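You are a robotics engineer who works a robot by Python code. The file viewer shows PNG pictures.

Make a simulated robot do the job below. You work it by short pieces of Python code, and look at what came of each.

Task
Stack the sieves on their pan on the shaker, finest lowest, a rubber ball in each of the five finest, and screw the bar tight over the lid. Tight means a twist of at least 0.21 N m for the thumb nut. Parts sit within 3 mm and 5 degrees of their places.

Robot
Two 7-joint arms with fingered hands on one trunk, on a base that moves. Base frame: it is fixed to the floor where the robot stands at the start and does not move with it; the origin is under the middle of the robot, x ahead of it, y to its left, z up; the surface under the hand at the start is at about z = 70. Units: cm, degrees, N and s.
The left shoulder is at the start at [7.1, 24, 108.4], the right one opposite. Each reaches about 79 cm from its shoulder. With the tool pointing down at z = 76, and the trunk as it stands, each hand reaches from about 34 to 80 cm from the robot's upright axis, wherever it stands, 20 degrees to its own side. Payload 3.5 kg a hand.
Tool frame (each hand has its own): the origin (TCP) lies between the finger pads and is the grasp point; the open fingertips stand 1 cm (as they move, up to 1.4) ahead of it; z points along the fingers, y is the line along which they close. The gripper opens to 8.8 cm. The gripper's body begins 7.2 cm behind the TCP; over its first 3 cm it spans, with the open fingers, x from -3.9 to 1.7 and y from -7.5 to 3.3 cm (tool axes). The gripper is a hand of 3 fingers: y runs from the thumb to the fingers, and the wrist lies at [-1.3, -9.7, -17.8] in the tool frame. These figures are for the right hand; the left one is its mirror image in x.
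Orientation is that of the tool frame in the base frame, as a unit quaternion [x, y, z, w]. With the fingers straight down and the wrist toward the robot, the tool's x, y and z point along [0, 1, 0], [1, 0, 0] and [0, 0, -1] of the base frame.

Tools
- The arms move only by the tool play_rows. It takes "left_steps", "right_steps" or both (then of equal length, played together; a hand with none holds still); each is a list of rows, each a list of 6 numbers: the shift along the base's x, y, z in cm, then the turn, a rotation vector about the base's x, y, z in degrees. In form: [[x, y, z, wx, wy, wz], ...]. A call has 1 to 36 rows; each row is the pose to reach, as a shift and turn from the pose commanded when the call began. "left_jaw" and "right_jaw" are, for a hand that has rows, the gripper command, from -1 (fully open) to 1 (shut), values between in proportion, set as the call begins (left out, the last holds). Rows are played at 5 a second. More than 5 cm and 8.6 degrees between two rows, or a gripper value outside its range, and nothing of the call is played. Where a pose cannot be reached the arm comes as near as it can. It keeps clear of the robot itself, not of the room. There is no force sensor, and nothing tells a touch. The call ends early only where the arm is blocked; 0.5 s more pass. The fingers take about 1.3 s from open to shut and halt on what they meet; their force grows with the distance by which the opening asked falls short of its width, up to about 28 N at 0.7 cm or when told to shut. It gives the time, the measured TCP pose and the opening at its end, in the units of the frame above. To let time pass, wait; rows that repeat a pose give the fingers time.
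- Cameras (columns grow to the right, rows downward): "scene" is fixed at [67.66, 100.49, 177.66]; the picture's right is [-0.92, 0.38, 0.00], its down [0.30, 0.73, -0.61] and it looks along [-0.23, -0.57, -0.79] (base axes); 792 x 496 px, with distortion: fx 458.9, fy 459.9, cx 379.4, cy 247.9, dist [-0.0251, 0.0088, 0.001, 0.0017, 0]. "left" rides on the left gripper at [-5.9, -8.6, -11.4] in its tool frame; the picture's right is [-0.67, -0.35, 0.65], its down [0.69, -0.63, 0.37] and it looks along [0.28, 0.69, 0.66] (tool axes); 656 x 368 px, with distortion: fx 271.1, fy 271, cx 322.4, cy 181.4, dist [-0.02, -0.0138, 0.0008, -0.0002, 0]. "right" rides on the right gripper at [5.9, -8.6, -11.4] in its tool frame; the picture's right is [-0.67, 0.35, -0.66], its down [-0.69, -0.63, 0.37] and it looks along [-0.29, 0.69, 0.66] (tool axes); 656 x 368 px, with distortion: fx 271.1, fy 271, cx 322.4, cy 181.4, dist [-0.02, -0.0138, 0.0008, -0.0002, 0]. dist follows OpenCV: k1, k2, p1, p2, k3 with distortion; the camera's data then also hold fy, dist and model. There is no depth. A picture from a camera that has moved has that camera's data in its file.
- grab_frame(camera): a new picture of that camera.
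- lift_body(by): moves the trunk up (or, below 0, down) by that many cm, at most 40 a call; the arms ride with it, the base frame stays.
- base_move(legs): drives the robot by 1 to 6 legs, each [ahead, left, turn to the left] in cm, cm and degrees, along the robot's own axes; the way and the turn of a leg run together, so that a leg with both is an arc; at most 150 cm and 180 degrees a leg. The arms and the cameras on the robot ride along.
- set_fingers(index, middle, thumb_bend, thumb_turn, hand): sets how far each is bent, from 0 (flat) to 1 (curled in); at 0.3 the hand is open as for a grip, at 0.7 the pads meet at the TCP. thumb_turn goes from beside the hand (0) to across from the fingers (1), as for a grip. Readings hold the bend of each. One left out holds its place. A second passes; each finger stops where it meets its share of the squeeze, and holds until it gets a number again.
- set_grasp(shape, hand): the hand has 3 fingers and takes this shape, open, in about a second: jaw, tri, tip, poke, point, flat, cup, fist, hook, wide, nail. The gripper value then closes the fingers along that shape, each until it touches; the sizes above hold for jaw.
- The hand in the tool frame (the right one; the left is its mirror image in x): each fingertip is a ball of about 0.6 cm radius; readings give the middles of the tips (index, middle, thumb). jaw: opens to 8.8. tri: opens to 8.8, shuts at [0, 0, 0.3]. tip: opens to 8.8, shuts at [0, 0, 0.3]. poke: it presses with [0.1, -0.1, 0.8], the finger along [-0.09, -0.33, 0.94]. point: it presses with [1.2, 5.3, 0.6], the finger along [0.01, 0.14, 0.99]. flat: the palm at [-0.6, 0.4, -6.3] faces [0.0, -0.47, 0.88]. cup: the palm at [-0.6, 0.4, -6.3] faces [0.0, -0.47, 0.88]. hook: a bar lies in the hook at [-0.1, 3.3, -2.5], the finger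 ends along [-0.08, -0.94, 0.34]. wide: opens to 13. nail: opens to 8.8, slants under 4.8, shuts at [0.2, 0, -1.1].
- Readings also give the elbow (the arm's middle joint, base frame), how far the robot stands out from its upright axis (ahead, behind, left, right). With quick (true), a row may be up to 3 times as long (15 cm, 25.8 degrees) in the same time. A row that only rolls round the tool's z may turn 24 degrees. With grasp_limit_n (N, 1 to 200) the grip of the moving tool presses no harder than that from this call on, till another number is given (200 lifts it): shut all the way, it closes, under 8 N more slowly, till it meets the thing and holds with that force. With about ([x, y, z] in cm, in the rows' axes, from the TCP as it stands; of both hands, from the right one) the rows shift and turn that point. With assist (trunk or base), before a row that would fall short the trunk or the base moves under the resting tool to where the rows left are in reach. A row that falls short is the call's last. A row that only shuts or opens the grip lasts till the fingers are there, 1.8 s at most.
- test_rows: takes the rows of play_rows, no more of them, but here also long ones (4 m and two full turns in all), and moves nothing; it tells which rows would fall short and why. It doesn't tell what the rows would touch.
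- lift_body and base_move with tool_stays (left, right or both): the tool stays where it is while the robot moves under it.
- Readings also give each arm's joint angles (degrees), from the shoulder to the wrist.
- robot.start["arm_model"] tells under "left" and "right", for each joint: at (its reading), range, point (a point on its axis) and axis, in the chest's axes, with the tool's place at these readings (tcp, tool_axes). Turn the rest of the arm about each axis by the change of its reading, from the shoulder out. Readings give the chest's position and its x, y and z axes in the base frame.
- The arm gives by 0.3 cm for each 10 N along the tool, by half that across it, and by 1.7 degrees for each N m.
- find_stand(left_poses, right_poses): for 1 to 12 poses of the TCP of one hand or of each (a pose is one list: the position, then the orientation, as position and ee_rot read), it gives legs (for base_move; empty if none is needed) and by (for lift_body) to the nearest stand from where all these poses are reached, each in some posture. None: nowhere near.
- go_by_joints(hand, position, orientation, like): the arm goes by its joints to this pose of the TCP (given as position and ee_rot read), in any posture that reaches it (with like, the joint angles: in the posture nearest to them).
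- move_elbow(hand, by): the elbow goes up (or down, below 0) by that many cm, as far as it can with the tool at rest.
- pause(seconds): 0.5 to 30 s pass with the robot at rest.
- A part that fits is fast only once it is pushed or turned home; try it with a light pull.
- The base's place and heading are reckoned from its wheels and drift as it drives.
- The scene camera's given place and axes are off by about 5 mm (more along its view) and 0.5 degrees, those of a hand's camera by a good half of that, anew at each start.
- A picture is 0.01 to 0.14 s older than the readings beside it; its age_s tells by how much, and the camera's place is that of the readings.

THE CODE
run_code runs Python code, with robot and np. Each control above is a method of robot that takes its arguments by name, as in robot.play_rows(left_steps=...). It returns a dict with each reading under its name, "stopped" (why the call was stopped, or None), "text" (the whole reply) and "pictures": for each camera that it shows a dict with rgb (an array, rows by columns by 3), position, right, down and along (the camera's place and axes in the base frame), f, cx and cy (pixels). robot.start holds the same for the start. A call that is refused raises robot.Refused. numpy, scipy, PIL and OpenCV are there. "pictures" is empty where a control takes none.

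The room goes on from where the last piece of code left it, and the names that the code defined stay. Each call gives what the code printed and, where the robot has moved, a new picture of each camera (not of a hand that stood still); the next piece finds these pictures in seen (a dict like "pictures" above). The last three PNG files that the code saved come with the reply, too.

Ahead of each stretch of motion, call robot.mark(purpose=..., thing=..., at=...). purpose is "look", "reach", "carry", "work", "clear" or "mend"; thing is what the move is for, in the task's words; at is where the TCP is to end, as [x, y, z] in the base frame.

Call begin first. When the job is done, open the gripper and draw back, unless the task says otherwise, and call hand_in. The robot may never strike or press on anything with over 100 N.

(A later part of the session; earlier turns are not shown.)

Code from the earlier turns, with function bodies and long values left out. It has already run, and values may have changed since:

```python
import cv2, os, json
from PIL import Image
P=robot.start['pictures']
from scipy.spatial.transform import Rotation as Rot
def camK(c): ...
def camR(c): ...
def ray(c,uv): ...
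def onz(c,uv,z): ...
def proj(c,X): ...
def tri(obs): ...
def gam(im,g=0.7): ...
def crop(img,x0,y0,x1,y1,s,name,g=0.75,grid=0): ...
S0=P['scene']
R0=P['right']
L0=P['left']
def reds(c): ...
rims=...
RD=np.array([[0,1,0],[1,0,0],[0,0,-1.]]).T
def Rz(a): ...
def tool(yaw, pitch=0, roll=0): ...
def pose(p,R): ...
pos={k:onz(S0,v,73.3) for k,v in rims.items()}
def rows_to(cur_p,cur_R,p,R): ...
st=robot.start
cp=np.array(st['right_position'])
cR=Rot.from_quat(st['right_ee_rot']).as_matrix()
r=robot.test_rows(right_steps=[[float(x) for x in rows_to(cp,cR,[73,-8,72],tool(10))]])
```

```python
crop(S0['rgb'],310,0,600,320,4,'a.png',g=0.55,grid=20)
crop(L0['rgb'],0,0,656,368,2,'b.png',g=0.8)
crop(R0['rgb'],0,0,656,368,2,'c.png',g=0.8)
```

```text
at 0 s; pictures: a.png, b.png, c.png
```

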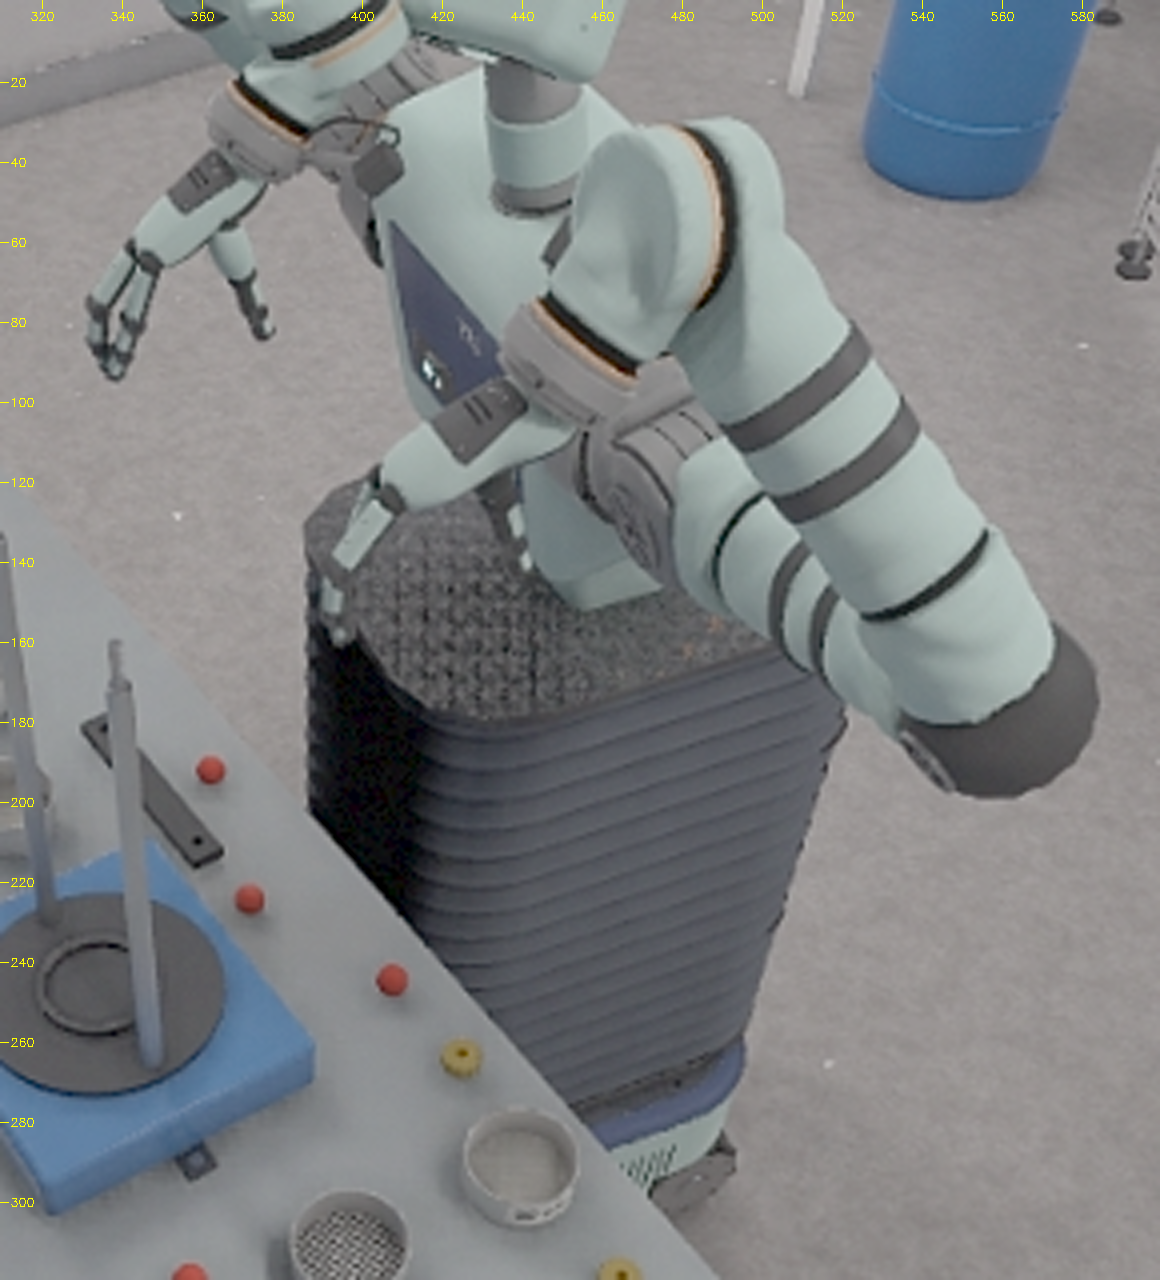

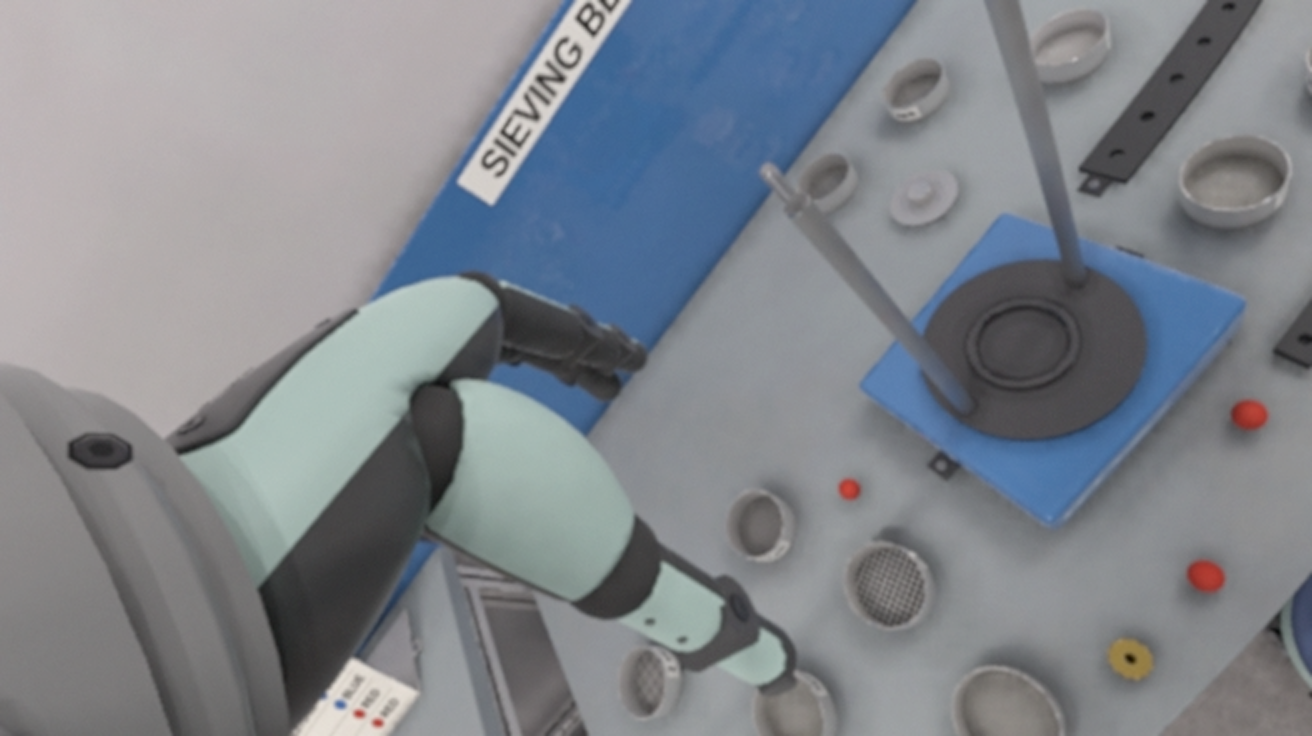

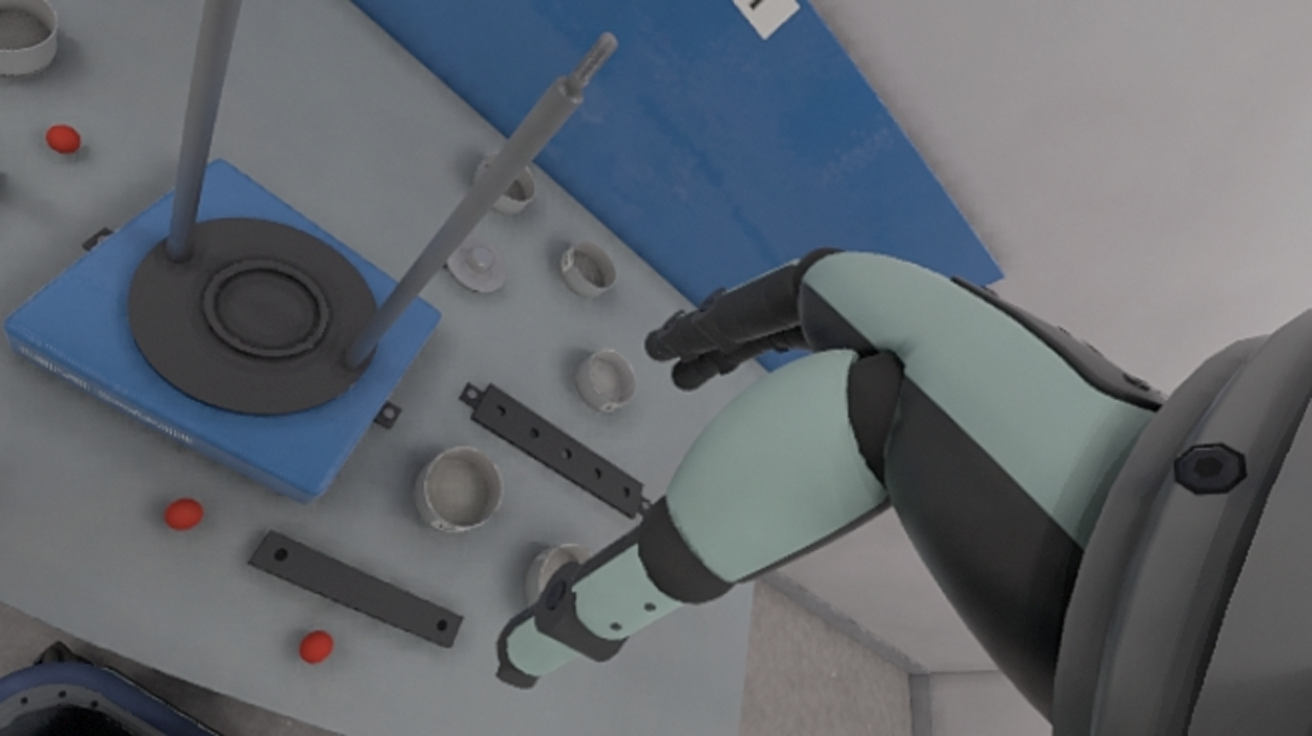

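```python
for x in [72,74,76,78,80,82,84,86,88,92]:
    r=robot.test_rows(right_steps=[[float(v) for v in rows_to(cp,cR,[x,-22.7,72],tool(0))]]);print(x,r['text'].split('\n')[0])
for z in [70,75,80,85]:
    print(z,onz(S0,[(386,133),(388,140),(402,165),(420,179),(440,180),(519,163)],z)[:,:2].tolist())
```

```text
72 every row is in reach
74 every row is in reach
76 right hand would fall short: row 1 (row 1: joint 7 at its end (1 is at the shoulder); short by 1.2 cm and 0.0 degrees; the last pose is in reach with the trunk moved by -10.0 cm; with assist the robot looks for a place from which the rows are in reach)
78 right hand would fall short: row 1 (row 1: joint 7 at its end (1 is at the shoulder); short by 3.4 cm and 0.0 degrees; the last pose is in reach with the trunk moved by -10.0 cm; with assist the robot looks for a place from which the rows are in reach)
80 right hand would fall short: row 1 (row 1: joint 7 at its end (1 is at the shoulder); short by 5.9 cm and 0.0 degrees; the last pose is in reach with the trunk moved by -15.0 cm; with assist the robot looks for a place from which the rows are in reach)
82 right hand would fall short: row 1 (row 1: joint 7 at its end (1 is at the shoulder); short by 8.1 cm and 0.0 degrees; the last pose is in reach with the trunk moved by -15.0 cm; with assist the robot looks for a place from which the rows are in reach)
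84 right hand would fall short: row 1 (row 1: joint 7 at its end (1 is at the shoulder); short by 10.4 cm and 0.0 degrees; the last pose is in reach with the trunk moved by -15.0 cm; with assist the robot looks for a place from which the rows are in reach)
86 right hand would fall short: row 1 (row 1: joint 7 at its end (1 is at the shoulder); short by 12.7 cm and 0.0 degrees; the last pose is in reach with the trunk moved by -15.0 cm; with assist the robot looks for a place from which the rows are in reach)
88 right hand would fall short: row 1 (row 1: joint 7 at its end (1 is at the shoulder); short by 14.7 cm and 0.0 degrees; no clear posture reaches the last pose from here; it does with the base 10.0 cm ahead and 0.0 to the left and the trunk moved by -15.0; with assist the robot looks for a place from which the rows are in reach)
92 right hand would fall short: row 1 (row 1: joint 7 at its end (1 is at the shoulder); short by 19.2 cm and 0.0 degrees; no clear posture reaches the last pose from here; it does with the base 10.0 cm ahead and 0.0 to the left and the trunk moved by -15.0; with assist the robot looks for a place from which the rows are in reach)
70 [[12.935360498064107, -25.35891145704892], [13.82841407189266, -21.38711289002802], [14.622078850000662, -7.208597128492968], [11.87399731066482, 1.4321634202479174], [5.876549847961492, 4.430407437766149], [-23.401560227031652, 7.3452811252291355]]
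75 [[15.476909796872206, -19.514172860678443], [16.32848772636541, -15.726834565207852], [17.085292724698753, -2.2068045811916193], [14.464838973740008, 6.032657409647513], [8.745927989891563, 8.891655466850011], [-19.172433335566325, 11.671155120899328]]
80 [[18.0184590956803, -13.66943426430798], [18.828561380838167, -10.06655624038767], [19.548506599396845, 2.794987966109744], [17.055680636815218, 10.633151399047108], [11.615306131821647, 13.352903495933887], [-14.943306444100983, 15.99702911656955]]
85 [[20.560008394488392, -7.824695667937519], [21.328635035310917, -4.4062779155675], [22.011720474094943, 7.796780513411122], [19.646522299890414, 15.233645388446703], [14.484684273751732, 17.81415152501775], [-10.714179552635642, 20.322903112239743]]
at 0 s; pictures: scene
```

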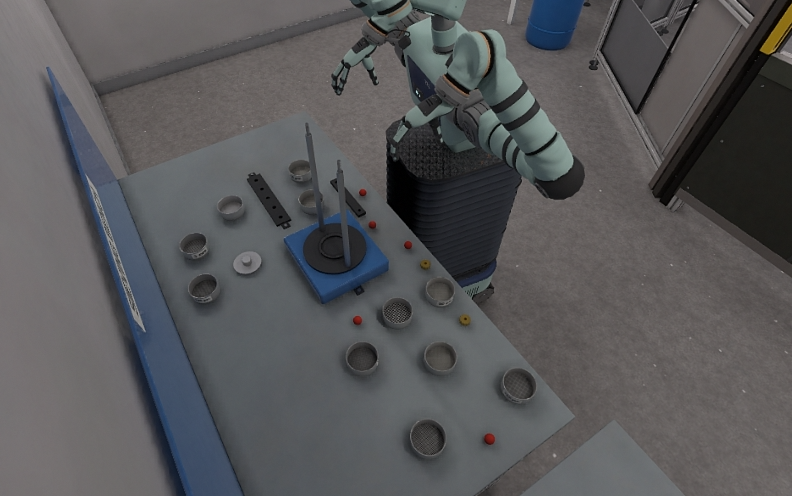

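```python
AM=robot.start['arm_model']
def rotm(ax,a):
    ax=np.array(ax,float);ax/=np.linalg.norm(ax);a=np.radians(a)
    K=np.array([[0,-ax[2],ax[1]],[ax[2],0,-ax[0]],[-ax[1],ax[0],0]])
    return np.eye(3)+np.sin(a)*K+(1-np.cos(a))*K@K
def fk(h,q,chest):
    m=AM[h];R=np.eye(3);t=np.zeros(3);pts=[];axs=[]
    cpos,cR=chest
    for i in range(7):
        p=np.array(m['point'][i]);pts.append(R@p+t);axs.append(R@np.array(m['axis'][i]))
        Ri=rotm(m['axis'][i],q[i]-m['at'][i])
        t=t+R@(p-Ri@p);R=R@Ri
    tcp=R@np.array(m['tcp'])+t;T=R@np.array(m['tool_axes']).T
    return cR@tcp+cpos,cR@T,np.array(pts)@cR.T+cpos,np.array(axs)@cR.T
def chest_of(r): return np.array(r['chest position']),np.array(r['chest axes']).T
ch0=chest_of(st)
for h in ['left','right']:
    p,T,pts,_=fk(h,st[h+'_joint angles'],ch0);print(p,pts)
def ik(h,p,R,chest,q0,w=0.02,it=100,qref=None):
    q=np.array(q0,float);rng=np.array(AM[h]['range'])
    for k in range(it):
        tp,T,pts,axs=fk(h,q,chest)
        e=np.r_[p-tp,20*Rot.from_matrix(R@T.T).as_rotvec()]
        if np.linalg.norm(e)<0.02:break
        J=np.r_[np.cross(axs,tp-pts).T,20*axs.T]
        n=np.linalg.norm(e)
        if n>8:e=e*8/n
        dq=J.T@np.linalg.solve(J@J.T+1.0*np.eye(6),e)
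        q=np.clip(q+np.degrees(dq),rng[:,0]+1,rng[:,1]-1)
    tp,T,pts,axs=fk(h,q,chest)
    return q,np.linalg.norm(p-tp)+np.degrees(Rot.from_matrix(R@T.T).magnitude())*0.3,pts
rg=np.random.default_rng(0)
def sols(h,p,R,chest,n=60):
    rng=np.array(AM[h]['range']);out=[]
    for i in range(n):
        q,e,pts=ik(h,np.array(p,float),R,chest,rg.uniform(rng[:,0],rng[:,1]))
        if e<0.1: out.append((q,pts[3],np.min(np.minimum(q-rng[:,0],rng[:,1]-q))))
    return sorted(out,key=lambda a:-a[2])
for s in sols('right',[48,0,80],tool(10),ch0)[:25]: print(s[0].round(),s[1].round(),round(s[2]))
print()
for s in sols('left',[48,10,80],tool(-10),ch0)[:25]: print(s[0].round(),s[1].round(),round(s[2]))
```

```text
[ 33.46  37.84 119.61] [[  7.31  17.33 108.37]
 [  7.17  24.07 108.4 ]
 [  7.48  32.93 110.14]
 [  9.71  53.09 116.58]
 [ 14.7   50.21 124.25]
 [ 23.75  39.09 137.37]
 [ 27.06  39.1  132.99]]
[ 33.75   4.63 113.37] [[  7.31 -17.27 108.37]
 [  9.18 -22.95 111.48]
 [ 15.52 -24.3  117.76]
 [ 30.42 -24.63 132.96]
 [ 29.64 -15.1  133.77]
 [ 24.05   3.34 131.14]
 [ 27.36   3.34 126.76]]
[  56.   24.  -52.  112.   57. -117.  101.] [ 31. -29.  89.] 32
[ 108.   34. -108.  112.   65.  -74.  132.] [ 40. -27. 114.] 32
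[ 109.   34. -109.  112.   65.  -73.  133.] [ 40. -26. 114.] 32
[ 107.   34. -107.  112.   65.  -75.  132.] [ 40. -27. 113.] 32
[  78.   35.  -76.  112.   64. -100.  117.] [ 37. -32. 100.] 32
[ 120.   28. -121.  112.   63.  -62.  140.] [ 39. -22. 119.] 26
[  38.    1.  -31.  111.   37. -122.   73.] [ 23. -21.  82.] 24
[  37.   -0.  -29.  110.   35. -122.   71.] [ 22. -20.  82.] 23
[ 124.   26. -125.  112.   62.  -57.  143.] [ 38. -21. 120.] 22
[  36.   -2.  -28.  110.   33. -121.   68.] [ 22. -19.  82.] 21
[ 124.   25. -126.  112. -149.   57.  -67.] [ 38. -20. 121.] 15
[ 120.   28. -121.  112. -150.   62.  -73.] [ 39. -22. 119.] 14
[ 33.  -9. -24. 110. 125. 119. 159.] [ 19. -17.  81.] 13
[ 33.  -8. -25. 110. 126. 119. 160.] [ 20. -17.  81.] 12
[  29.  -17.  -19.  110.   17. -114.   48.] [ 17. -13.  82.] 6
[ 102.   36. -102.  112. -160.   79.  -96.] [ 40. -28. 112.] 4
[  50.   18.  -45.  111.  150.  120. -168.] [ 29. -27.  86.] 4
[  97.   37.  -96.  112. -163.   84. -102.] [ 39. -29. 109.] 1
[  97.   37.  -96.  112. -163.   84. -102.] [ 39. -29. 109.] 1
[  97.   37.  -96.  112. -163.   84. -102.] [ 39. -29. 109.] 1
[  27.  -22.  -16.  110.   11. -111.   41.] [ 16. -11.  82.] 1
[  97.   37.  -96.  112. -163.   84. -102.] [ 39. -29. 109.] 1
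[  97.   37.  -96.  112. -163.   84. -102.] [ 39. -29. 109.] 1
[  27.  -22.  -16.  110.   11. -111.   41.] [ 16. -11.  82.] 1
[  27.  -22.  -16.  110.   11. -111.   41.] [ 16. -11.  82.] 1

[  39.   28.  -33.  121.   55. -116.   81.] [25. 35. 85.] 23
[  39.   29.  -33.  121.   56. -116.   82.] [25. 35. 85.] 23
[  41.   32.  -36.  122.   57. -114.   85.] [26. 36. 87.] 22
[  42.   33.  -37.  122.   57. -113.   85.] [26. 36. 87.] 22
[ 64.  51. -64. 123.  61. -96. 103.] [32. 41. 98.] 21
[ 106.   52. -113.  123.   54.  -68.  127.] [ 37.  36. 115.] 21
[  27.   -2.  -13.  121.   36. -121.   50.] [18. 21. 80.] 21
[ 85.  56. -89. 123.  59. -81. 115.] [ 35.  40. 107.] 21
[ 87.  56. -91. 123.  59. -81. 116.] [ 35.  40. 108.] 21
[ 29.   6. -17. 121. 139. 122. 156.] [19. 25. 80.] 16
[ 25. -11.  -7. 121. 128. 119. 138.] [16. 17. 80.] 12
[ 125.   39. -137.  122.   45.  -52.  147.] [ 37.  28. 122.] 10
[  25.  -16.   -4.  121.   24. -117.   33.] [16. 14. 81.] 7
[  25.  -16.   -4.  121.   24. -117.   33.] [16. 14. 81.] 7
[  25.  -20.   -2.  120.   21. -115.   27.] [15. 12. 81.] 3
[ 113.   49. -122.  122. -162.   62.  -81.] [ 37.  34. 118.] 2
[  25.  -21.   -1.  120.   20. -115.   27.] [15. 12. 81.] 2
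[  42.   33.  -37.  122.  162.  114. -170.] [26. 36. 87.] 2
[  25.  -21.   -1.  120.   20. -115.   26.] [15. 12. 81.] 2
[  25.  -22.   -1.  120.   19. -115.   25.] [15. 12. 82.] 1
[  42.   34.  -37.  122.  163.  113. -168.] [26. 36. 87.] 1
[  41.   32.  -36.  122.  161.  114. -171.] [26. 36. 86.] 1
[  41.   32.  -36.  122.  161.  114. -171.] [26. 36. 86.] 1
[ 25. -22.  -1. 121. 124. 115. 130.] [15. 12. 82.] 1
[  41.   32.  -36.  122.  161.  114. -171.] [26. 36. 86.] 1
at 0 s; pictures: none, as the robot has not moved
```

```python
def cylhit(c,uv,cen,r=3.8):
    d=ray(c,uv);o=np.array(c['position'])
    a=d[0]**2+d[1]**2;f=o[:2]-np.array(cen[:2]);b=2*f@d[:2];cc=f@f-r*r
    D=max(b*b-4*a*cc,0);t=(-b-np.sqrt(D))/(2*a);X=o+t*d
    return np.degrees(np.arctan2(X[1]-cen[1],X[0]-cen[0])).round(),X[2].round(1)
for k,c,uvs in [('S1',S0,[(290,175),(302,178.5)]),('S3',S0,[(192,256),(207,248.5)]),('S4',S0,[(193,298),(211.5,298)]),('S5',S0,[(436.5,303),(452.5,297.5)]),('S9',S0,[(502,389),(521,401)]),('S7',S0,[(376.5,364)]),
                ('S7',L0,[(383,277),(392,270)]),('S8',L0,[(402,337),(413,346)]),('S10',L0,[(328,325),(338,337)]),('S6',L0,[(456,277)]),('S2',R0,[(215,258),(232,264)]),('pan',R0,[(299,203),(308,202)])]:
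    print(k,[cylhit(c,uv,pos[k]) for uv in uvs])
def unwrap(c,cen,r=3.8,z0=69.8,z1=73.8,a0=0,a1=360,ppc=20):
    n=int(np.radians(a1-a0)*r*ppc);A=np.radians(np.linspace(a0,a1,n));Z=np.linspace(z1,z0,int((z1-z0)*ppc))
    AA,ZZ=np.meshgrid(A,Z)
    X=np.stack([cen[0]+r*np.cos(AA),cen[1]+r*np.sin(AA),ZZ],-1)
    uv=proj(c,X.reshape(-1,3)).reshape(*AA.shape,2).astype(np.float32)
    im=cv2.remap(c['rgb'],uv[...,0],uv[...,1],cv2.INTER_CUBIC)
    v=c['position']-X;vis=(v[...,0]*np.cos(AA)+v[...,1]*np.sin(AA))>0
    return im*vis[...,None].astype(np.uint8)
ims=[gam(unwrap(S0,pos[k],a0=-30,a1=170,z0=68.5,z1=74.5,ppc=30),0.6) for k in ['S1','S3','S4','S5','S9']]
Image.fromarray(np.vstack(ims)).save('a.png')
def topview(c,x0,x1,y0,y1,z,ppc):
    xs=np.arange(x1,x0,-1/ppc);ys=np.arange(y1,y0,-1/ppc)
    YY,XX=np.meshgrid(ys,xs)
    X=np.stack([XX,YY,np.full_like(XX,z)],-1)
    uv=proj(c,X.reshape(-1,3)).reshape(*XX.shape,2).astype(np.float32)
    return cv2.remap(c['rgb'],uv[...,0],uv[...,1],cv2.INTER_CUBIC)
Image.fromarray(gam(topview(S0,-20,110,-55,110,70,7),0.6)).save('b.png')
```

```text
S1 [(np.float64(-8.0), np.float64(71.3)), (np.float64(79.0), np.float64(72.3))]
S3 [(np.float64(71.0), np.float64(72.2)), (np.float64(147.0), np.float64(71.7))]
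S4 [(np.float64(15.0), np.float64(70.4)), (np.float64(108.0), np.float64(71.3))]
S5 [(np.float64(52.0), np.float64(71.9)), (np.float64(141.0), np.float64(70.5))]
S9 [(np.float64(-11.0), np.float64(71.6)), (np.float64(69.0), np.float64(72.0))]
S7 [(np.float64(138.0), np.float64(71.5))]
S7 [(np.float64(161.0), np.float64(71.9)), (np.float64(-157.0), np.float64(71.6))]
S8 [(np.float64(-65.0), np.float64(72.7)), (np.float64(-97.0), np.float64(70.8))]
S10 [(np.float64(-70.0), np.float64(73.4)), (np.float64(-115.0), np.float64(71.1))]
S6 [(np.float64(-82.0), np.float64(71.4))]
S2 [(np.float64(179.0), np.float64(70.3)), (np.float64(-125.0), np.float64(69.9))]
pan [(np.float64(-152.0), np.float64(70.6)), (np.float64(-116.0), np.float64(71.5))]
at 0 s; pictures: a.png, b.png
```

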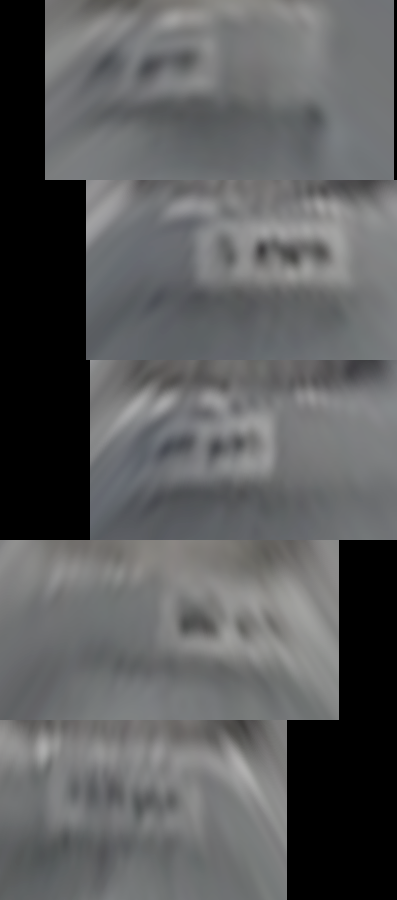

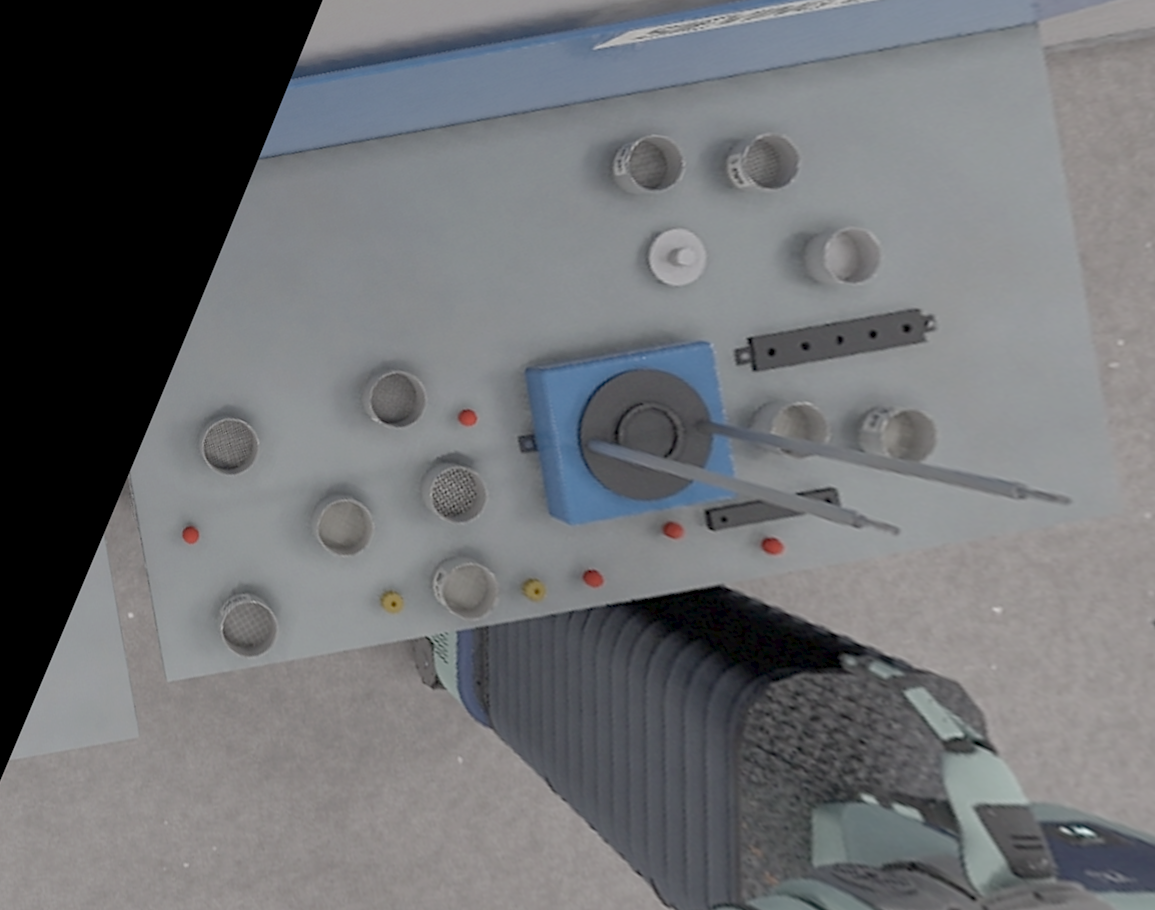

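```python
TH=10.4
items={k:np.r_[v[:2],72] for k,v in pos.items()}
items.update(A=np.array([34.2,14.6,71]),B=np.array([32,0.4,71]),C=np.array([27.4,25.8,71]),D=np.array([50.2,43.9,71]),E=np.array([33.9,83,71]),N1=np.array([25.7,34.1,71]),N2=np.array([24.3,54.4,71]),bar=np.array([37.1,-0.4,70.6]),lid=np.array([73,14,72]),sh=np.array([48.75,22,78]),top=np.array([48.75,22,111]))
def tostand(p,ub,vb,th=0):
    q=Rz(-TH)@p-np.array([ub,vb,0]); return Rz(-th)@q
import time
for ub,vb in [(0,13),(-3,13)]:
  print('stand',ub,vb)
  for h,ks in [('right',['pan','S1','S2','A','B','bar','sh','top']),('left',['S5','S9','S10','C','A','E','N1','N2','sh'])]:
    for k in ks:
        p=tostand(items[k],ub,vb);res=[]
        for yaw in [-60,-30,0,30,60]:
            r=robot.find_stand(**{h+'_poses':[pose(p,tool(yaw))]})
            res.append('ok' if (r.get('legs')==[] and not r.get('by')) else ('by%d'%r['by'] if r.get('legs')==[] else '--'))
        print(h,k,p.round(),res)
```

```text
stand 0 13
right pan [ 71. -34.  72.] ['--', '--', '--', '--', '--']
right S1 [ 45. -37.  72.] ['ok', 'ok', 'ok', 'ok', 'ok']
right S2 [ 48. -23.  72.] ['ok', 'ok', 'ok', 'ok', 'ok']
right A [36. -5. 71.] ['ok', 'ok', 'ok', 'ok', 'ok']
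right B [ 32. -18.  71.] ['ok', 'ok', 'ok', 'ok', 'ok']
right bar [ 36. -20.  71.] ['ok', 'ok', 'ok', 'ok', 'ok']
right sh [52. -0. 78.] ['by-10', 'ok', 'ok', 'ok', 'ok']
right top [ 52.  -0. 111.] ['--', 'ok', 'ok', 'ok', 'ok']
left S5 [35. 26. 72.] ['ok', 'ok', 'ok', 'ok', 'ok']
left S9 [35. 57. 72.] ['by-10', 'ok', 'ok', 'ok', 'ok']
left S10 [60. 55. 72.] ['--', '--', '--', '--', '--']
left C [32.  7. 71.] ['ok', 'ok', 'ok', 'ok', 'ok']
left A [36. -5. 71.] ['ok', 'ok', 'ok', 'ok', '--']
left E [48. 63. 71.] ['--', '--', '--', 'by-10', 'by-10']
left N1 [31. 16. 71.] ['ok', 'ok', 'ok', 'ok', 'ok']
left N2 [34. 36. 71.] ['ok', 'ok', 'ok', 'ok', 'ok']
left sh [52. -0. 78.] ['ok', 'ok', 'ok', 'ok', '--']
stand -3 13
right pan [ 74. -34.  72.] ['--', '--', '--', '--', '--']
right S1 [ 48. -37.  72.] ['ok', 'ok', 'ok', 'ok', 'ok']
right S2 [ 51. -23.  72.] ['ok', 'ok', 'ok', 'ok', 'ok']
right A [39. -5. 71.] ['ok', 'ok', 'ok', 'ok', 'ok']
right B [ 35. -18.  71.] ['ok', 'ok', 'ok', 'ok', 'ok']
right bar [ 39. -20.  71.] ['ok', 'ok', 'ok', 'ok', 'ok']
right sh [55. -0. 78.] ['by-10', 'by-10', 'ok', 'ok', 'ok']
right top [ 55.  -0. 111.] ['--', '--', 'ok', 'ok', 'ok']
left S5 [38. 26. 72.] ['ok', 'ok', 'ok', 'ok', 'ok']
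left S9 [38. 57. 72.] ['--', 'by-10', 'ok', 'ok', 'ok']
left S10 [63. 55. 72.] ['--', '--', '--', '--', '--']
left C [35.  7. 71.] ['ok', 'ok', 'ok', 'ok', 'by-10']
left A [39. -5. 71.] ['ok', 'ok', 'ok', 'ok', '--']
left E [51. 63. 71.] ['--', '--', '--', 'by-10', 'by-10']
left N1 [34. 16. 71.] ['ok', 'ok', 'ok', 'ok', 'ok']
left N2 [37. 36. 71.] ['ok', 'ok', 'ok', 'ok', 'ok']
left sh [55. -0. 78.] ['by-10', 'ok', 'ok', '--', '--']
at 0 s; pictures: scene
```

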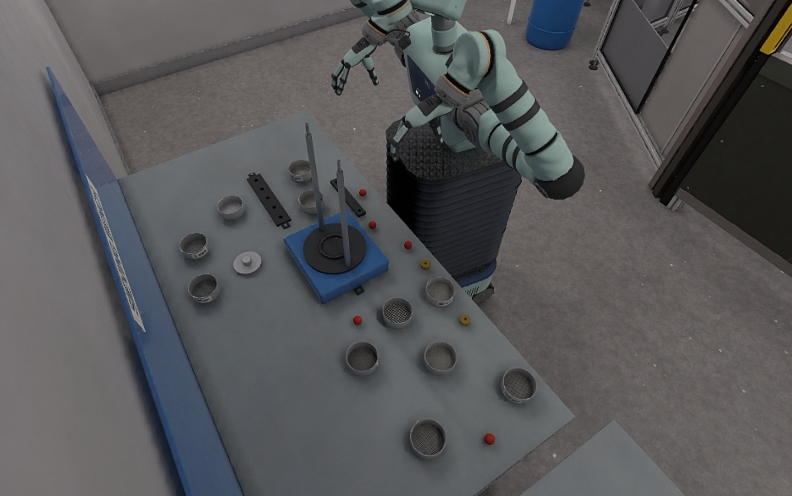

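```python
import matplotlib
from matplotlib.path import Path as MPath
CAM={}
for h,c in [('right',R0),('left',L0)]:
    T=Rot.from_quat(st[h+'_ee_rot']).as_matrix();p=np.array(st[h+'_position'])
    CAM[h]=(T.T@(c['position']-p),camR(c)@T)
    print(h,CAM[h])
def camat(h,p,T):
    c=dict(R0);c.pop('rgb');o,Rc=CAM[h];c['position']=p+T@o;M=Rc@T.T
    c['right'],c['down'],c['along']=M;return c
occR=MPath([(240,345),(245,315),(265,285),(315,255),(330,215),(315,172),(335,148),(400,118),(490,143),(580,190),(700,150),(700,400),(350,400),(330,300),(280,350)])
def free(h,uv):
    uv=np.array(uv);u=uv.copy()
    if h=='left':u[:,0]=644.8-u[:,0]
    return (uv[:,0]>8)&(uv[:,0]<648)&(uv[:,1]>8)&(uv[:,1]<360)&~occR.contains_points(u)
LAB={'S1':35,'S2':-150,'S3':109,'S4':62,'S5':96,'S6':-88,'S7':178,'S8':-82,'S9':29,'S10':-95}
def labres(h,p,T,k):
    c=camat(h,p,T);a=np.radians(LAB[k]+np.array([-30,-29,-10,-9,12,13]))
    X=np.c_[pos[k][0]+3.8*np.cos(a),pos[k][1]+3.8*np.sin(a),np.full(6,71.8)]
    X=np.r_[X,X[[0,2,4]]+[0,0,0.0663]]
    Xc=(X-c['position'])@np.array([c['right'],c['down'],c['along']]).T
    if (Xc[:,2]<0.55*np.linalg.norm(Xc,axis=1)).any():return 0
    v=c['position']-X[:6]
    if ((v[:,0]*np.cos(a)+v[:,1]*np.sin(a))<0).any():return 0
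    uv=proj(c,X)
    if not free(h,uv).all():return 0
    out=[]
    for i in range(3):
        J=np.c_[uv[2*i+1]-uv[2*i],uv[6+i]-uv[2*i]]/0.0663
        out.append(np.linalg.svd(J)[1][1])
    return min(out)
POSTS=[np.array([50.15,14.6]),np.array([47.45,29.3])]
def spheres(h,p,T,pts):
    s=1 if h=='right' else -1
    loc=[([0,5,0],1.3),([0,-5,0],1),([0,5,-3.5],1.8),([0,-5,-3.5],1.5),([-.5*s,2,-7.5],2.5),([-.5*s,-3,-8],3),([-1*s,-3.5,-11],3.8),([5.9*s,-8.6,-12],2.8),([-1.3*s,-7,-14],4.5)]
    S=[np.r_[p+T@np.array(l),r] for l,r in loc]
    for t in np.linspace(0,1,7):S.append(np.r_[pts[5]*(1-t)+pts[3]*t,6])
    for t in np.linspace(0.2,0.8,4):S.append(np.r_[pts[3]*(1-t)+pts[1]*t,5.5])
    return np.array(S)
def clear(h,p,T,pts):
    S=spheres(h,p,T,pts);d=[]
    for P_ in POSTS:
        d.append(np.min(np.sqrt(((S[:,:2]-P_)**2).sum(1)+np.maximum(S[:,2]-113.2,0)**2)-S[:,3]-0.9))
    return min(d),np.min(S[:,2]-S[:,3])
B1=np.r_[Rz(TH)@np.array([2.5,13,0])]
def chest_at(B,th,ch=ch0): return (B+Rz(th)@(ch[0]-np.array([-0.2,-0.04,0])),Rz(th)@ch[1])
ch1=chest_at(B1,TH)
def search(h,ks,box,yawr,n=20000,q0=None,tilt=35,top=8):
    out=[]
    for i in range(n):
        p=rg.uniform(box[0],box[1]);y=rg.uniform(*yawr);pi,ro=rg.uniform(-tilt,tilt,2)
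        T=tool(y,pi,ro);sc=[]
        for k in ks:
            s_=labres(h,p,T,k);sc.append(s_)
            if s_==0:break
        if min(sc)>0:out.append((min(sc),p,y,pi,ro,sc))
    out.sort(key=lambda a:-a[0]);res=[]
    for o in out[:150]:
        T=tool(*o[2:5]);q,e,pts=ik(h,o[1],T,ch1,q0 if q0 is not None else [70,40,-70,100,60,-90,100],it=50)
        rng=np.array(AM[h]['range']);m=np.min(np.minimum(q-rng[:,0],rng[:,1]-q))
        if e<0.1 and m>8:
            cl=clear(h,o[1],T,pts)
            if cl[0]>3 and cl[1]>77:
                res.append(o);print(np.round(o[5],1),o[1].round(),np.round(o[2:5]),q.round(),pts[3].round(),np.round(cl,1))
                if len(res)>=top:break
    return res
t=time.time()
print('S1');r=search('right',['S1'],([35,-30,78],[70,8,95]),(-120,140),n=8000,tilt=50)
print('S2');r=search('right',['S2'],([30,-30,78],[50,0,90]),(-10,60),n=3000,tilt=25)
print(time.time()-t)
```

```text
Traceback (most recent call last):
  File "code10", line 2, in <module>
    import matplotlib
ModuleNotFoundError: No module named 'matplotlib'
at 0 s; pictures: none, as the robot has not moved
```

```python
CAM={}
for h,c in [('right',R0),('left',L0)]:
    T=Rot.from_quat(st[h+'_ee_rot']).as_matrix();p=np.array(st[h+'_position'])
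    CAM[h]=(T.T@(c['position']-p),camR(c)@T)
    print(h,CAM[h])
def camat(h,p,T):
    c=dict(R0);c.pop('rgb');o,Rc=CAM[h];c['position']=p+T@o;M=Rc@T.T
    c['right'],c['down'],c['along']=M;return c
occR=np.zeros((368,656),np.uint8)
cv2.fillPoly(occR,[np.array([(240,345),(245,315),(265,285),(315,255),(330,215),(315,172),(335,148),(400,118),(490,143),(580,190),(700,150),(700,400),(350,400),(330,300),(280,350)])],1)
def free(h,uv):
    uv=np.array(uv);u=uv.copy()
    if h=='left':u[:,0]=644.8-u[:,0]
    return (uv[:,0]>8)&(uv[:,0]<648)&(uv[:,1]>8)&(uv[:,1]<360)&(occR[np.clip(u[:,1],0,367).astype(int),np.clip(u[:,0],0,655).astype(int)]==0)
LAB={'S1':35,'S2':-150,'S3':109,'S4':62,'S5':96,'S6':-88,'S7':178,'S8':-82,'S9':29,'S10':-95}
def labres(h,p,T,k):
    c=camat(h,p,T);a=np.radians(LAB[k]+np.array([-30,-29,-10,-9,12,13]))
    X=np.c_[pos[k][0]+3.8*np.cos(a),pos[k][1]+3.8*np.sin(a),np.full(6,71.8)]
    X=np.r_[X,X[[0,2,4]]+[0,0,0.0663]]
    Xc=(X-c['position'])@np.array([c['right'],c['down'],c['along']]).T
    if (Xc[:,2]<0.55*np.linalg.norm(Xc,axis=1)).any():return 0
    v=c['position']-X[:6]
    if ((v[:,0]*np.cos(a)+v[:,1]*np.sin(a))<0).any():return 0
    uv=proj(c,X)
    if not free(h,uv).all():return 0
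    out=[]
    for i in range(3):
        J=np.c_[uv[2*i+1]-uv[2*i],uv[6+i]-uv[2*i]]/0.0663
        out.append(np.linalg.svd(J)[1][1])
    return min(out)
POSTS=[np.array([50.15,14.6]),np.array([47.45,29.3])]
def spheres(h,p,T,pts):
    s=1 if h=='right' else -1
    loc=[([0,5,0],1.3),([0,-5,0],1),([0,5,-3.5],1.8),([0,-5,-3.5],1.5),([-.5*s,2,-7.5],2.5),([-.5*s,-3,-8],3),([-1*s,-3.5,-11],3.8),([5.9*s,-8.6,-12],2.8),([-1.3*s,-7,-14],4.5)]
    S=[np.r_[p+T@np.array(l),r] for l,r in loc]
    for t in np.linspace(0,1,7):S.append(np.r_[pts[5]*(1-t)+pts[3]*t,6])
    for t in np.linspace(0.2,0.8,4):S.append(np.r_[pts[3]*(1-t)+pts[1]*t,5.5])
    return np.array(S)
def clear(h,p,T,pts):
    S=spheres(h,p,T,pts);d=[]
    for P_ in POSTS:
        d.append(np.min(np.sqrt(((S[:,:2]-P_)**2).sum(1)+np.maximum(S[:,2]-113.2,0)**2)-S[:,3]-0.9))
    return min(d),np.min(S[:,2]-S[:,3])
B1=np.r_[Rz(TH)@np.array([2.5,13,0])]
def chest_at(B,th,ch=ch0): return (B+Rz(th)@(ch[0]-np.array([-0.2,-0.04,0])),Rz(th)@ch[1])
ch1=chest_at(B1,TH)
def search(h,ks,box,yawr,n=20000,q0=None,tilt=35,top=8):
    out=[]
    for i in range(n):
        p=rg.uniform(box[0],box[1]);y=rg.uniform(*yawr);pi,ro=rg.uniform(-tilt,tilt,2)
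        T=tool(y,pi,ro);sc=[]
        for k in ks:
            s_=labres(h,p,T,k);sc.append(s_)
            if s_==0:break
        if min(sc)>0:out.append((min(sc),p,y,pi,ro,sc))
    out.sort(key=lambda a:-a[0]);res=[]
    for o in out[:150]:
        T=tool(*o[2:5]);q,e,pts=ik(h,o[1],T,ch1,q0 if q0 is not None else [70,40,-70,100,60,-90,100],it=50)
        rng=np.array(AM[h]['range']);m=np.min(np.minimum(q-rng[:,0],rng[:,1]-q))
        if e<0.1 and m>8:
            cl=clear(h,o[1],T,pts)
            if cl[0]>3 and cl[1]>77:
                res.append(o);print(np.round(o[5],1),o[1].round(),np.round(o[2:5]),q.round(),pts[3].round(),np.round(cl,1))
                if len(res)>=top:break
    return res
t=time.time()
print('S1');r=search('right',['S1'],([35,-30,78],[70,8,95]),(-120,140),n=8000,tilt=50)
print('S2');r=search('right',['S2'],([30,-30,78],[50,0,90]),(-10,60),n=3000,tilt=25)
print(time.time()-t)
```

```text
right (array([  5.87,  -8.56, -11.57]), array([[-0.67,  0.35, -0.66],
       [-0.69, -0.63,  0.37],
       [-0.28,  0.7 ,  0.66]]))
left (array([ -5.75,  -8.48, -11.43]), array([[-0.67, -0.35,  0.65],
       [ 0.68, -0.63,  0.37],
       [ 0.28,  0.69,  0.66]]))
S1
[9.4] [ 51. -18.  79.] [-75.   9. -42.] [  80.   65.  -88.   82.  137. -142.  158.] [ 39. -24. 107.] [17.9 77.3]
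[8.7] [ 65. -14.  83.] [-36.  10. -44.] [  83.   49.  -77.   63.   99. -132.  106.] [ 43. -17. 105.] [14.5 81. ]
[7.4] [ 60. -16.  82.] [-68.  18. -31.] [  79.   59.  -74.   65.  123. -133.  135.] [ 41. -22. 106.] [21.3 78.9]
[6.9] [66. -8. 80.] [-64.  17. -18.] [  81.   45.  -65.   51.  106. -123.  131.] [ 43. -15. 104.] [16.6 77.7]
[6.8] [ 62. -17.  83.] [-55.  30. -32.] [  81.   57.  -72.   55.  122. -129.  107.] [ 41. -21. 107.] [23.9 79.3]
[6.4] [ 50. -23.  82.] [-77.  22. -45.] [  77.   75.  -83.   80.  139. -138.  138.] [ 36. -28. 109.] [26.4 78.7]
[6.1] [ 65. -20.  83.] [-28.  28. -19.] [  76.   63.  -65.   60.  105. -108.   77.] [ 40. -24. 107.] [25.7 79.7]
[6.] [ 52. -20.  84.] [-62.  35. -50.] [  82.   69.  -85.   76.  142. -139.  118.] [ 38. -26. 109.] [22.5 79.4]
S2
[10.4] [50. -8. 81.] [ 53. -21. -24.] [ 38.  98. -66. 133. -21. -36.  97.] [ 24. -37. 111.] [16.5 78.3]
[9.4] [48. -7. 80.] [ 38. -17.  -9.] [ 40.  96. -65. 136.   3. -39.  94.] [ 25. -36. 110.] [16.2 77.9]
[9.3] [ 50. -17.  81.] [ 27. -24.  -9.] [ 29. 107. -64. 131. -27. -41. 132.] [ 22. -37. 115.] [26.7 78.2]
[7.8] [ 48. -11.  83.] [ 44. -21. -12.] [ 35. 108. -64. 135. -30. -27. 118.] [ 22. -37. 116.] [20.  80.6]
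[7.8] [ 48. -17.  80.] [ 14.  -3. -12.] [ 45. 103. -67. 134.  34. -55.  94.] [ 24. -36. 114.] [25.2 78.4]
[7.5] [47. -7. 82.] [ 33. -16.   1.] [ 37.  99. -59. 136.   9. -31.  96.] [ 24. -37. 112.] [16.5 79.4]
[7.3] [48. -5. 81.] [ 25. -17.  13.] [ 30.  95. -53. 133.   6. -28. 106.] [ 24. -37. 109.] [15.6 78.4]
[7.3] [ 44. -21.  79.] [17. -5. -3.] [ 34. 114. -71. 133.   1. -29. 112.] [ 21. -36. 118.] [31.  77.3]
6.406394720077515
at 0 s; pictures: none, as the robot has not moved
```

```python
t=time.time()
print('S8,S7,S10');r=search('left',['S8','S7','S10'],([25,30,78],[55,65,92]),(-10,110),n=9000,tilt=35)
print('S5');r=search('left',['S5'],([15,40,78],[45,75,92]),(-120,0),n=5000,tilt=35)
print('S9');r=search('left',['S9'],([15,55,78],[50,95,92]),(-150,170),n=12000,tilt=50)
print('S9,S5');r=search('left',['S9','S5'],([15,55,78],[50,95,95]),(-150,20),n=12000,tilt=50)
print(time.time()-t)
```

```text
S8,S7,S10
[9.2 8.9 6.3] [36. 63. 82.] [ 22. -31.  31.] [  47.   87.  -78.  133.   25. -114.  135.] [  9.  68. 107.] [22.3 78.2]
[7.7 6.2 6.2] [35. 60. 79.] [ 60. -11.   3.] [  47.   85.  -64.  132.   62. -114.  156.] [ 10.  68. 106.] [18.4 77.2]
[5.7 6.7 6. ] [35. 62. 81.] [62. -7.  4.] [  50.   91.  -62.  130.   69. -106.  148.] [  9.  68. 110.] [20.3 79.7]
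[5.5 5.5 5.4] [37. 63. 84.] [ 37. -10.  14.] [ 54.  95. -65. 131.  56. -94. 122.] [  8.  68. 111.] [20.5 81.7]
[5.3 7.6 6.1] [34. 61. 79.] [71. -2. -4.] [  44.   91.  -59.  130.   66. -100.  158.] [  8.  68. 109.] [20.9 77.8]
[10.6  5.   6.5] [39. 61. 80.] [ 26. -11.  30.] [  58.   81.  -74.  126.   52. -110.  117.] [ 14.  67. 106.] [17.3 78.2]
[7.9 4.9 6.4] [35. 59. 79.] [ 64. -10.   3.] [  48.   81.  -63.  130.   69. -121.  162.] [ 11.  68. 105.] [16.7 77. ]
[5.6 4.8 5.7] [33. 60. 84.] [59. -2. 14.] [  59.   90.  -65.  133.   88. -120.  147.] [ 11.  68. 111.] [18.2 82.7]
S5
[14.6] [34. 47. 82.] [-109.  -34.   32.] [ 45.  89. -67.  99. -27.  79.   6.] [  9.  68. 107.] [18.5 78.6]
[10.7] [34. 49. 81.] [-95. -28.  13.] [  85.   89. -116.   99.  -17.   70.   15.] [ 13.  67. 113.] [18.2 77.8]
[10.6] [30. 44. 86.] [-113.  -32.   16.] [  91.   90. -114.  106.  -28.   81.   14.] [ 13.  67. 115.] [19.5 82.3]
[10.2] [33. 46. 83.] [-96. -30.  18.] [ 72.  94. -99. 109. -16.  63.  17.] [ 10.  68. 112.] [17.1 79.2]
[9.9] [35. 52. 83.] [-105.  -21.   28.] [  86.   94. -112.   99.  -21.   71.    5.] [ 11.  68. 114.] [20.1 80.5]
[9.8] [37. 55. 87.] [-103.  -28.   30.] [ 70.  95. -91.  90. -24.  86.   4.] [  9.  68. 113.] [22.2 83.7]
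[9.2] [38. 57. 80.] [-101.   -1.   34.] [ 106.   93. -138.  100.  -11.   50.   -4.] [ 12.  67. 117.] [23.1 79.1]
[9.1] [30. 70. 79.] [ -3.   5. -29.] [ 29. 102. -60.  84. -24.  51. 108.] [  3.  68. 113.] [39.6 77.1]
S9
[8.7] [17. 76. 80.] [144.   6.  38.] [  55.   96.  -79.   79.  143. -126.  156.] [  8.  68. 111.] [38.2 78.4]
[8.] [23. 81. 82.] [141.   8.  36.] [  63.   85.  -78.   54.  144. -137.  149.] [ 13.  68. 109.] [37.  80.4]
[7.5] [28. 90. 83.] [72. 21. 28.] [ 59.  86. -64.  52. 102. -92.  61.] [ 12.  68. 109.] [37.3 80.2]
[7.5] [29. 82. 84.] [103.   5.  50.] [  71.   73.  -79.   51.  116. -139.  117.] [ 19.  65. 107.] [35.3 82.7]
S9,S5
[5.8 4.9] [34. 70. 87.] [-141.   -9.   33.] [  92.   76. -130.   43.  -69.  147.  -71.] [ 19.  65. 112.] [34.9 85.8]
[4.7 5.1] [42. 83. 82.] [-144.   30.  -15.] [  72.   71.  -68.   44.  122. -108. -123.] [ 20.  65. 107.] [34.8 78.5]
[4.4 4.4] [43. 76. 83.] [-137.   30.   -7.] [  73.   77.  -69.   64.  130. -106. -107.] [ 18.  66. 109.] [35.8 79.7]
[4.2 5.8] [36. 81. 82.] [-134.   23.  -40.] [  71.   65.  -71.   43.  128. -135.  -82.] [ 22.  63. 105.] [33.7 78.8]
[4.  5.1] [37. 78. 82.] [-111.   27.  -29.] [  73.   66.  -72.   40.  138. -128.  -71.] [ 22.  63. 106.] [33.6 78.2]
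22.307138919830322
at 0 s; pictures: none, as the robot has not moved
```

```python
qr=np.array(st['right_joint angles'])
def inv_stand(p,T): # pose wanted after base move -> pose before
    return Rz(-TH)@(np.array(p,float)-B1)+np.array([-0.2,-0.04,0]),Rz(-TH)@T
for (p,T) in [([46,-12,90],tool(28,-12,-8)),([46,-10,96],tool(25,-10,-5))]:
    p0,T0=inv_stand(p,T)
    for q0 in [[60,70,-70,125,40,-60,100],[90,60,-90,120,50,-50,120]]:
        q,e,pts=ik('right',p0,T0,ch0,q0);print(p0,q.round(),e.round(2),pts[3].round())
        for t in np.linspace(0,1,11):
            tp,TT,pp,_=fk('right',qr*(1-t)+q*t,ch0);print('   ',tp.round(),pp[5].round(),pp[3].round(),np.round(clear('right',tp,TT,pp),1))
```

```text
[ 40.38 -33.15  90.  ] [ 51. 120. -64. 143.  31. -35.  88.] 4.32 [  9. -51. 121.]
    [ 34.   5. 113.] [ 24.   3. 131.] [ 30. -25. 133.] [ 12.9 110.3]
    [ 34.   4. 111.] [ 29.  -1. 130.] [ 32. -30. 130.] [ 13.9 107.9]
    [ 34.   3. 110.] [ 33.  -6. 128.] [ 33. -35. 126.] [ 16. 105.]
    [ 34.   3. 110.] [ 36. -11. 125.] [ 32. -39. 122.] [ 17.4 103.8]
    [ 37.   1. 110.] [ 38. -16. 121.] [ 30. -43. 119.] [ 16.3 103.7]
    [ 40.  -2. 110.] [ 39. -21. 118.] [ 27. -47. 117.] [ 17.1 104.1]
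    [ 44.  -6. 108.] [ 38. -25. 114.] [ 24. -50. 116.] [ 18.3 103.7]
    [ 47. -13. 105.] [ 37. -29. 111.] [ 19. -51. 116.] [21.3 99.6]
    [ 48. -20. 100.] [ 35. -33. 108.] [ 15. -52. 117.] [27.7 97.2]
    [ 46. -28.  95.] [ 32. -35. 107.] [ 12. -52. 119.] [36.3 91.9]
    [ 42. -36.  90.] [ 29. -37. 106.] [  9. -51. 121.] [46.3 88.3]
[ 40.38 -33.15  90.  ] [  92.  120. -104.  143.   37.  -39.   77.] 4.63 [  8. -52. 119.]
    [ 34.   5. 113.] [ 24.   3. 131.] [ 30. -25. 133.] [ 12.9 110.3]
    [ 34.   3. 111.] [ 29.  -1. 130.] [ 31. -29. 131.] [ 14.1 108.1]
    [ 34.   3. 109.] [ 33.  -5. 128.] [ 31. -34. 129.] [ 16.3 104.9]
    [ 34.   2. 109.] [ 35. -10. 125.] [ 31. -38. 127.] [ 17.7 103.3]
    [ 36.   1. 109.] [ 37. -14. 122.] [ 29. -42. 124.] [ 16.3 103.1]
    [ 40.  -1. 109.] [ 38. -19. 119.] [ 27. -45. 122.] [ 16.3 103.6]
    [ 44.  -6. 108.] [ 38. -24. 116.] [ 24. -48. 121.] [ 17.7 104.4]
    [ 48. -12. 106.] [ 37. -28. 113.] [ 20. -50. 119.] [ 20.6 101.3]
    [ 49. -20. 101.] [ 35. -32. 110.] [ 16. -52. 118.] [27.6 98.3]
    [ 47. -28.  96.] [ 32. -35. 107.] [ 12. -52. 118.] [36.4 92.8]
    [ 42. -36.  90.] [ 29. -38. 105.] [  8. -52. 119.] [46.5 88. ]
[ 40.74 -31.18  96.  ] [ 61. 124. -55. 143.  67. -40.  71.] 4.99 [  7. -51. 123.]
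    [ 34.   5. 113.] [ 24.   3. 131.] [ 30. -25. 133.] [ 12.9 110.3]
    [ 32.   4. 112.] [ 28.  -1. 131.] [ 32. -30. 130.] [ 14.6 108.4]
    [ 31.   4. 112.] [ 32.  -6. 129.] [ 33. -35. 127.] [ 17.3 106.8]
    [ 31.   3. 114.] [ 35. -11. 127.] [ 32. -39. 124.] [ 19.5 107.5]
    [ 33.   2. 116.] [ 37. -16. 125.] [ 30. -43. 121.] [ 19.7 107.1]
    [ 38.  -1. 118.] [ 37. -20. 122.] [ 27. -47. 119.] [ 18.5 106.5]
    [ 43.  -5. 117.] [ 37. -25. 119.] [ 23. -50. 118.] [ 17.8 106. ]
    [ 47. -12. 114.] [ 36. -28. 117.] [ 19. -51. 118.] [ 20.4 105.8]
    [ 49. -19. 109.] [ 34. -32. 115.] [ 14. -52. 118.] [ 27.2 104.5]
    [ 48. -27. 103.] [ 32. -34. 114.] [ 11. -52. 120.] [35.7 99.5]
    [ 43. -34.  97.] [ 30. -36. 113.] [  7. -51. 123.] [43.9 95.1]
[ 40.74 -31.18  96.  ] [107. 121. -99. 143.  70. -50.  65.] 5.61 [  7. -52. 118.]
    [ 34.   5. 113.] [ 24.   3. 131.] [ 30. -25. 133.] [ 12.9 110.3]
    [ 33.   4. 111.] [ 28.  -1. 131.] [ 31. -29. 132.] [ 14.5 108.7]
    [ 31.   4. 111.] [ 31.  -5. 130.] [ 31. -34. 130.] [ 17.  106.7]
    [ 31.   4. 113.] [ 34.  -9. 128.] [ 30. -38. 128.] [ 18.7 107. ]
    [ 33.   3. 115.] [ 35. -14. 126.] [ 28. -41. 126.] [ 18.6 108.6]
    [ 38.   1. 118.] [ 36. -18. 124.] [ 26. -45. 124.] [ 16.9 108.2]
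    [ 44.  -4. 118.] [ 37. -23. 122.] [ 23. -48. 123.] [ 15.9 107.7]
    [ 49. -11. 115.] [ 36. -27. 119.] [ 19. -50. 121.] [ 19.3 107.3]
    [ 51. -20. 110.] [ 35. -30. 117.] [ 15. -51. 120.] [ 27.3 105.6]
    [ 49. -28. 103.] [ 33. -34. 114.] [ 11. -52. 119.] [ 36.5 100.4]
    [ 43. -35.  97.] [ 30. -36. 112.] [  7. -52. 118.] [44.2 94.8]
at 0 s; pictures: none, as the robot has not moved
```

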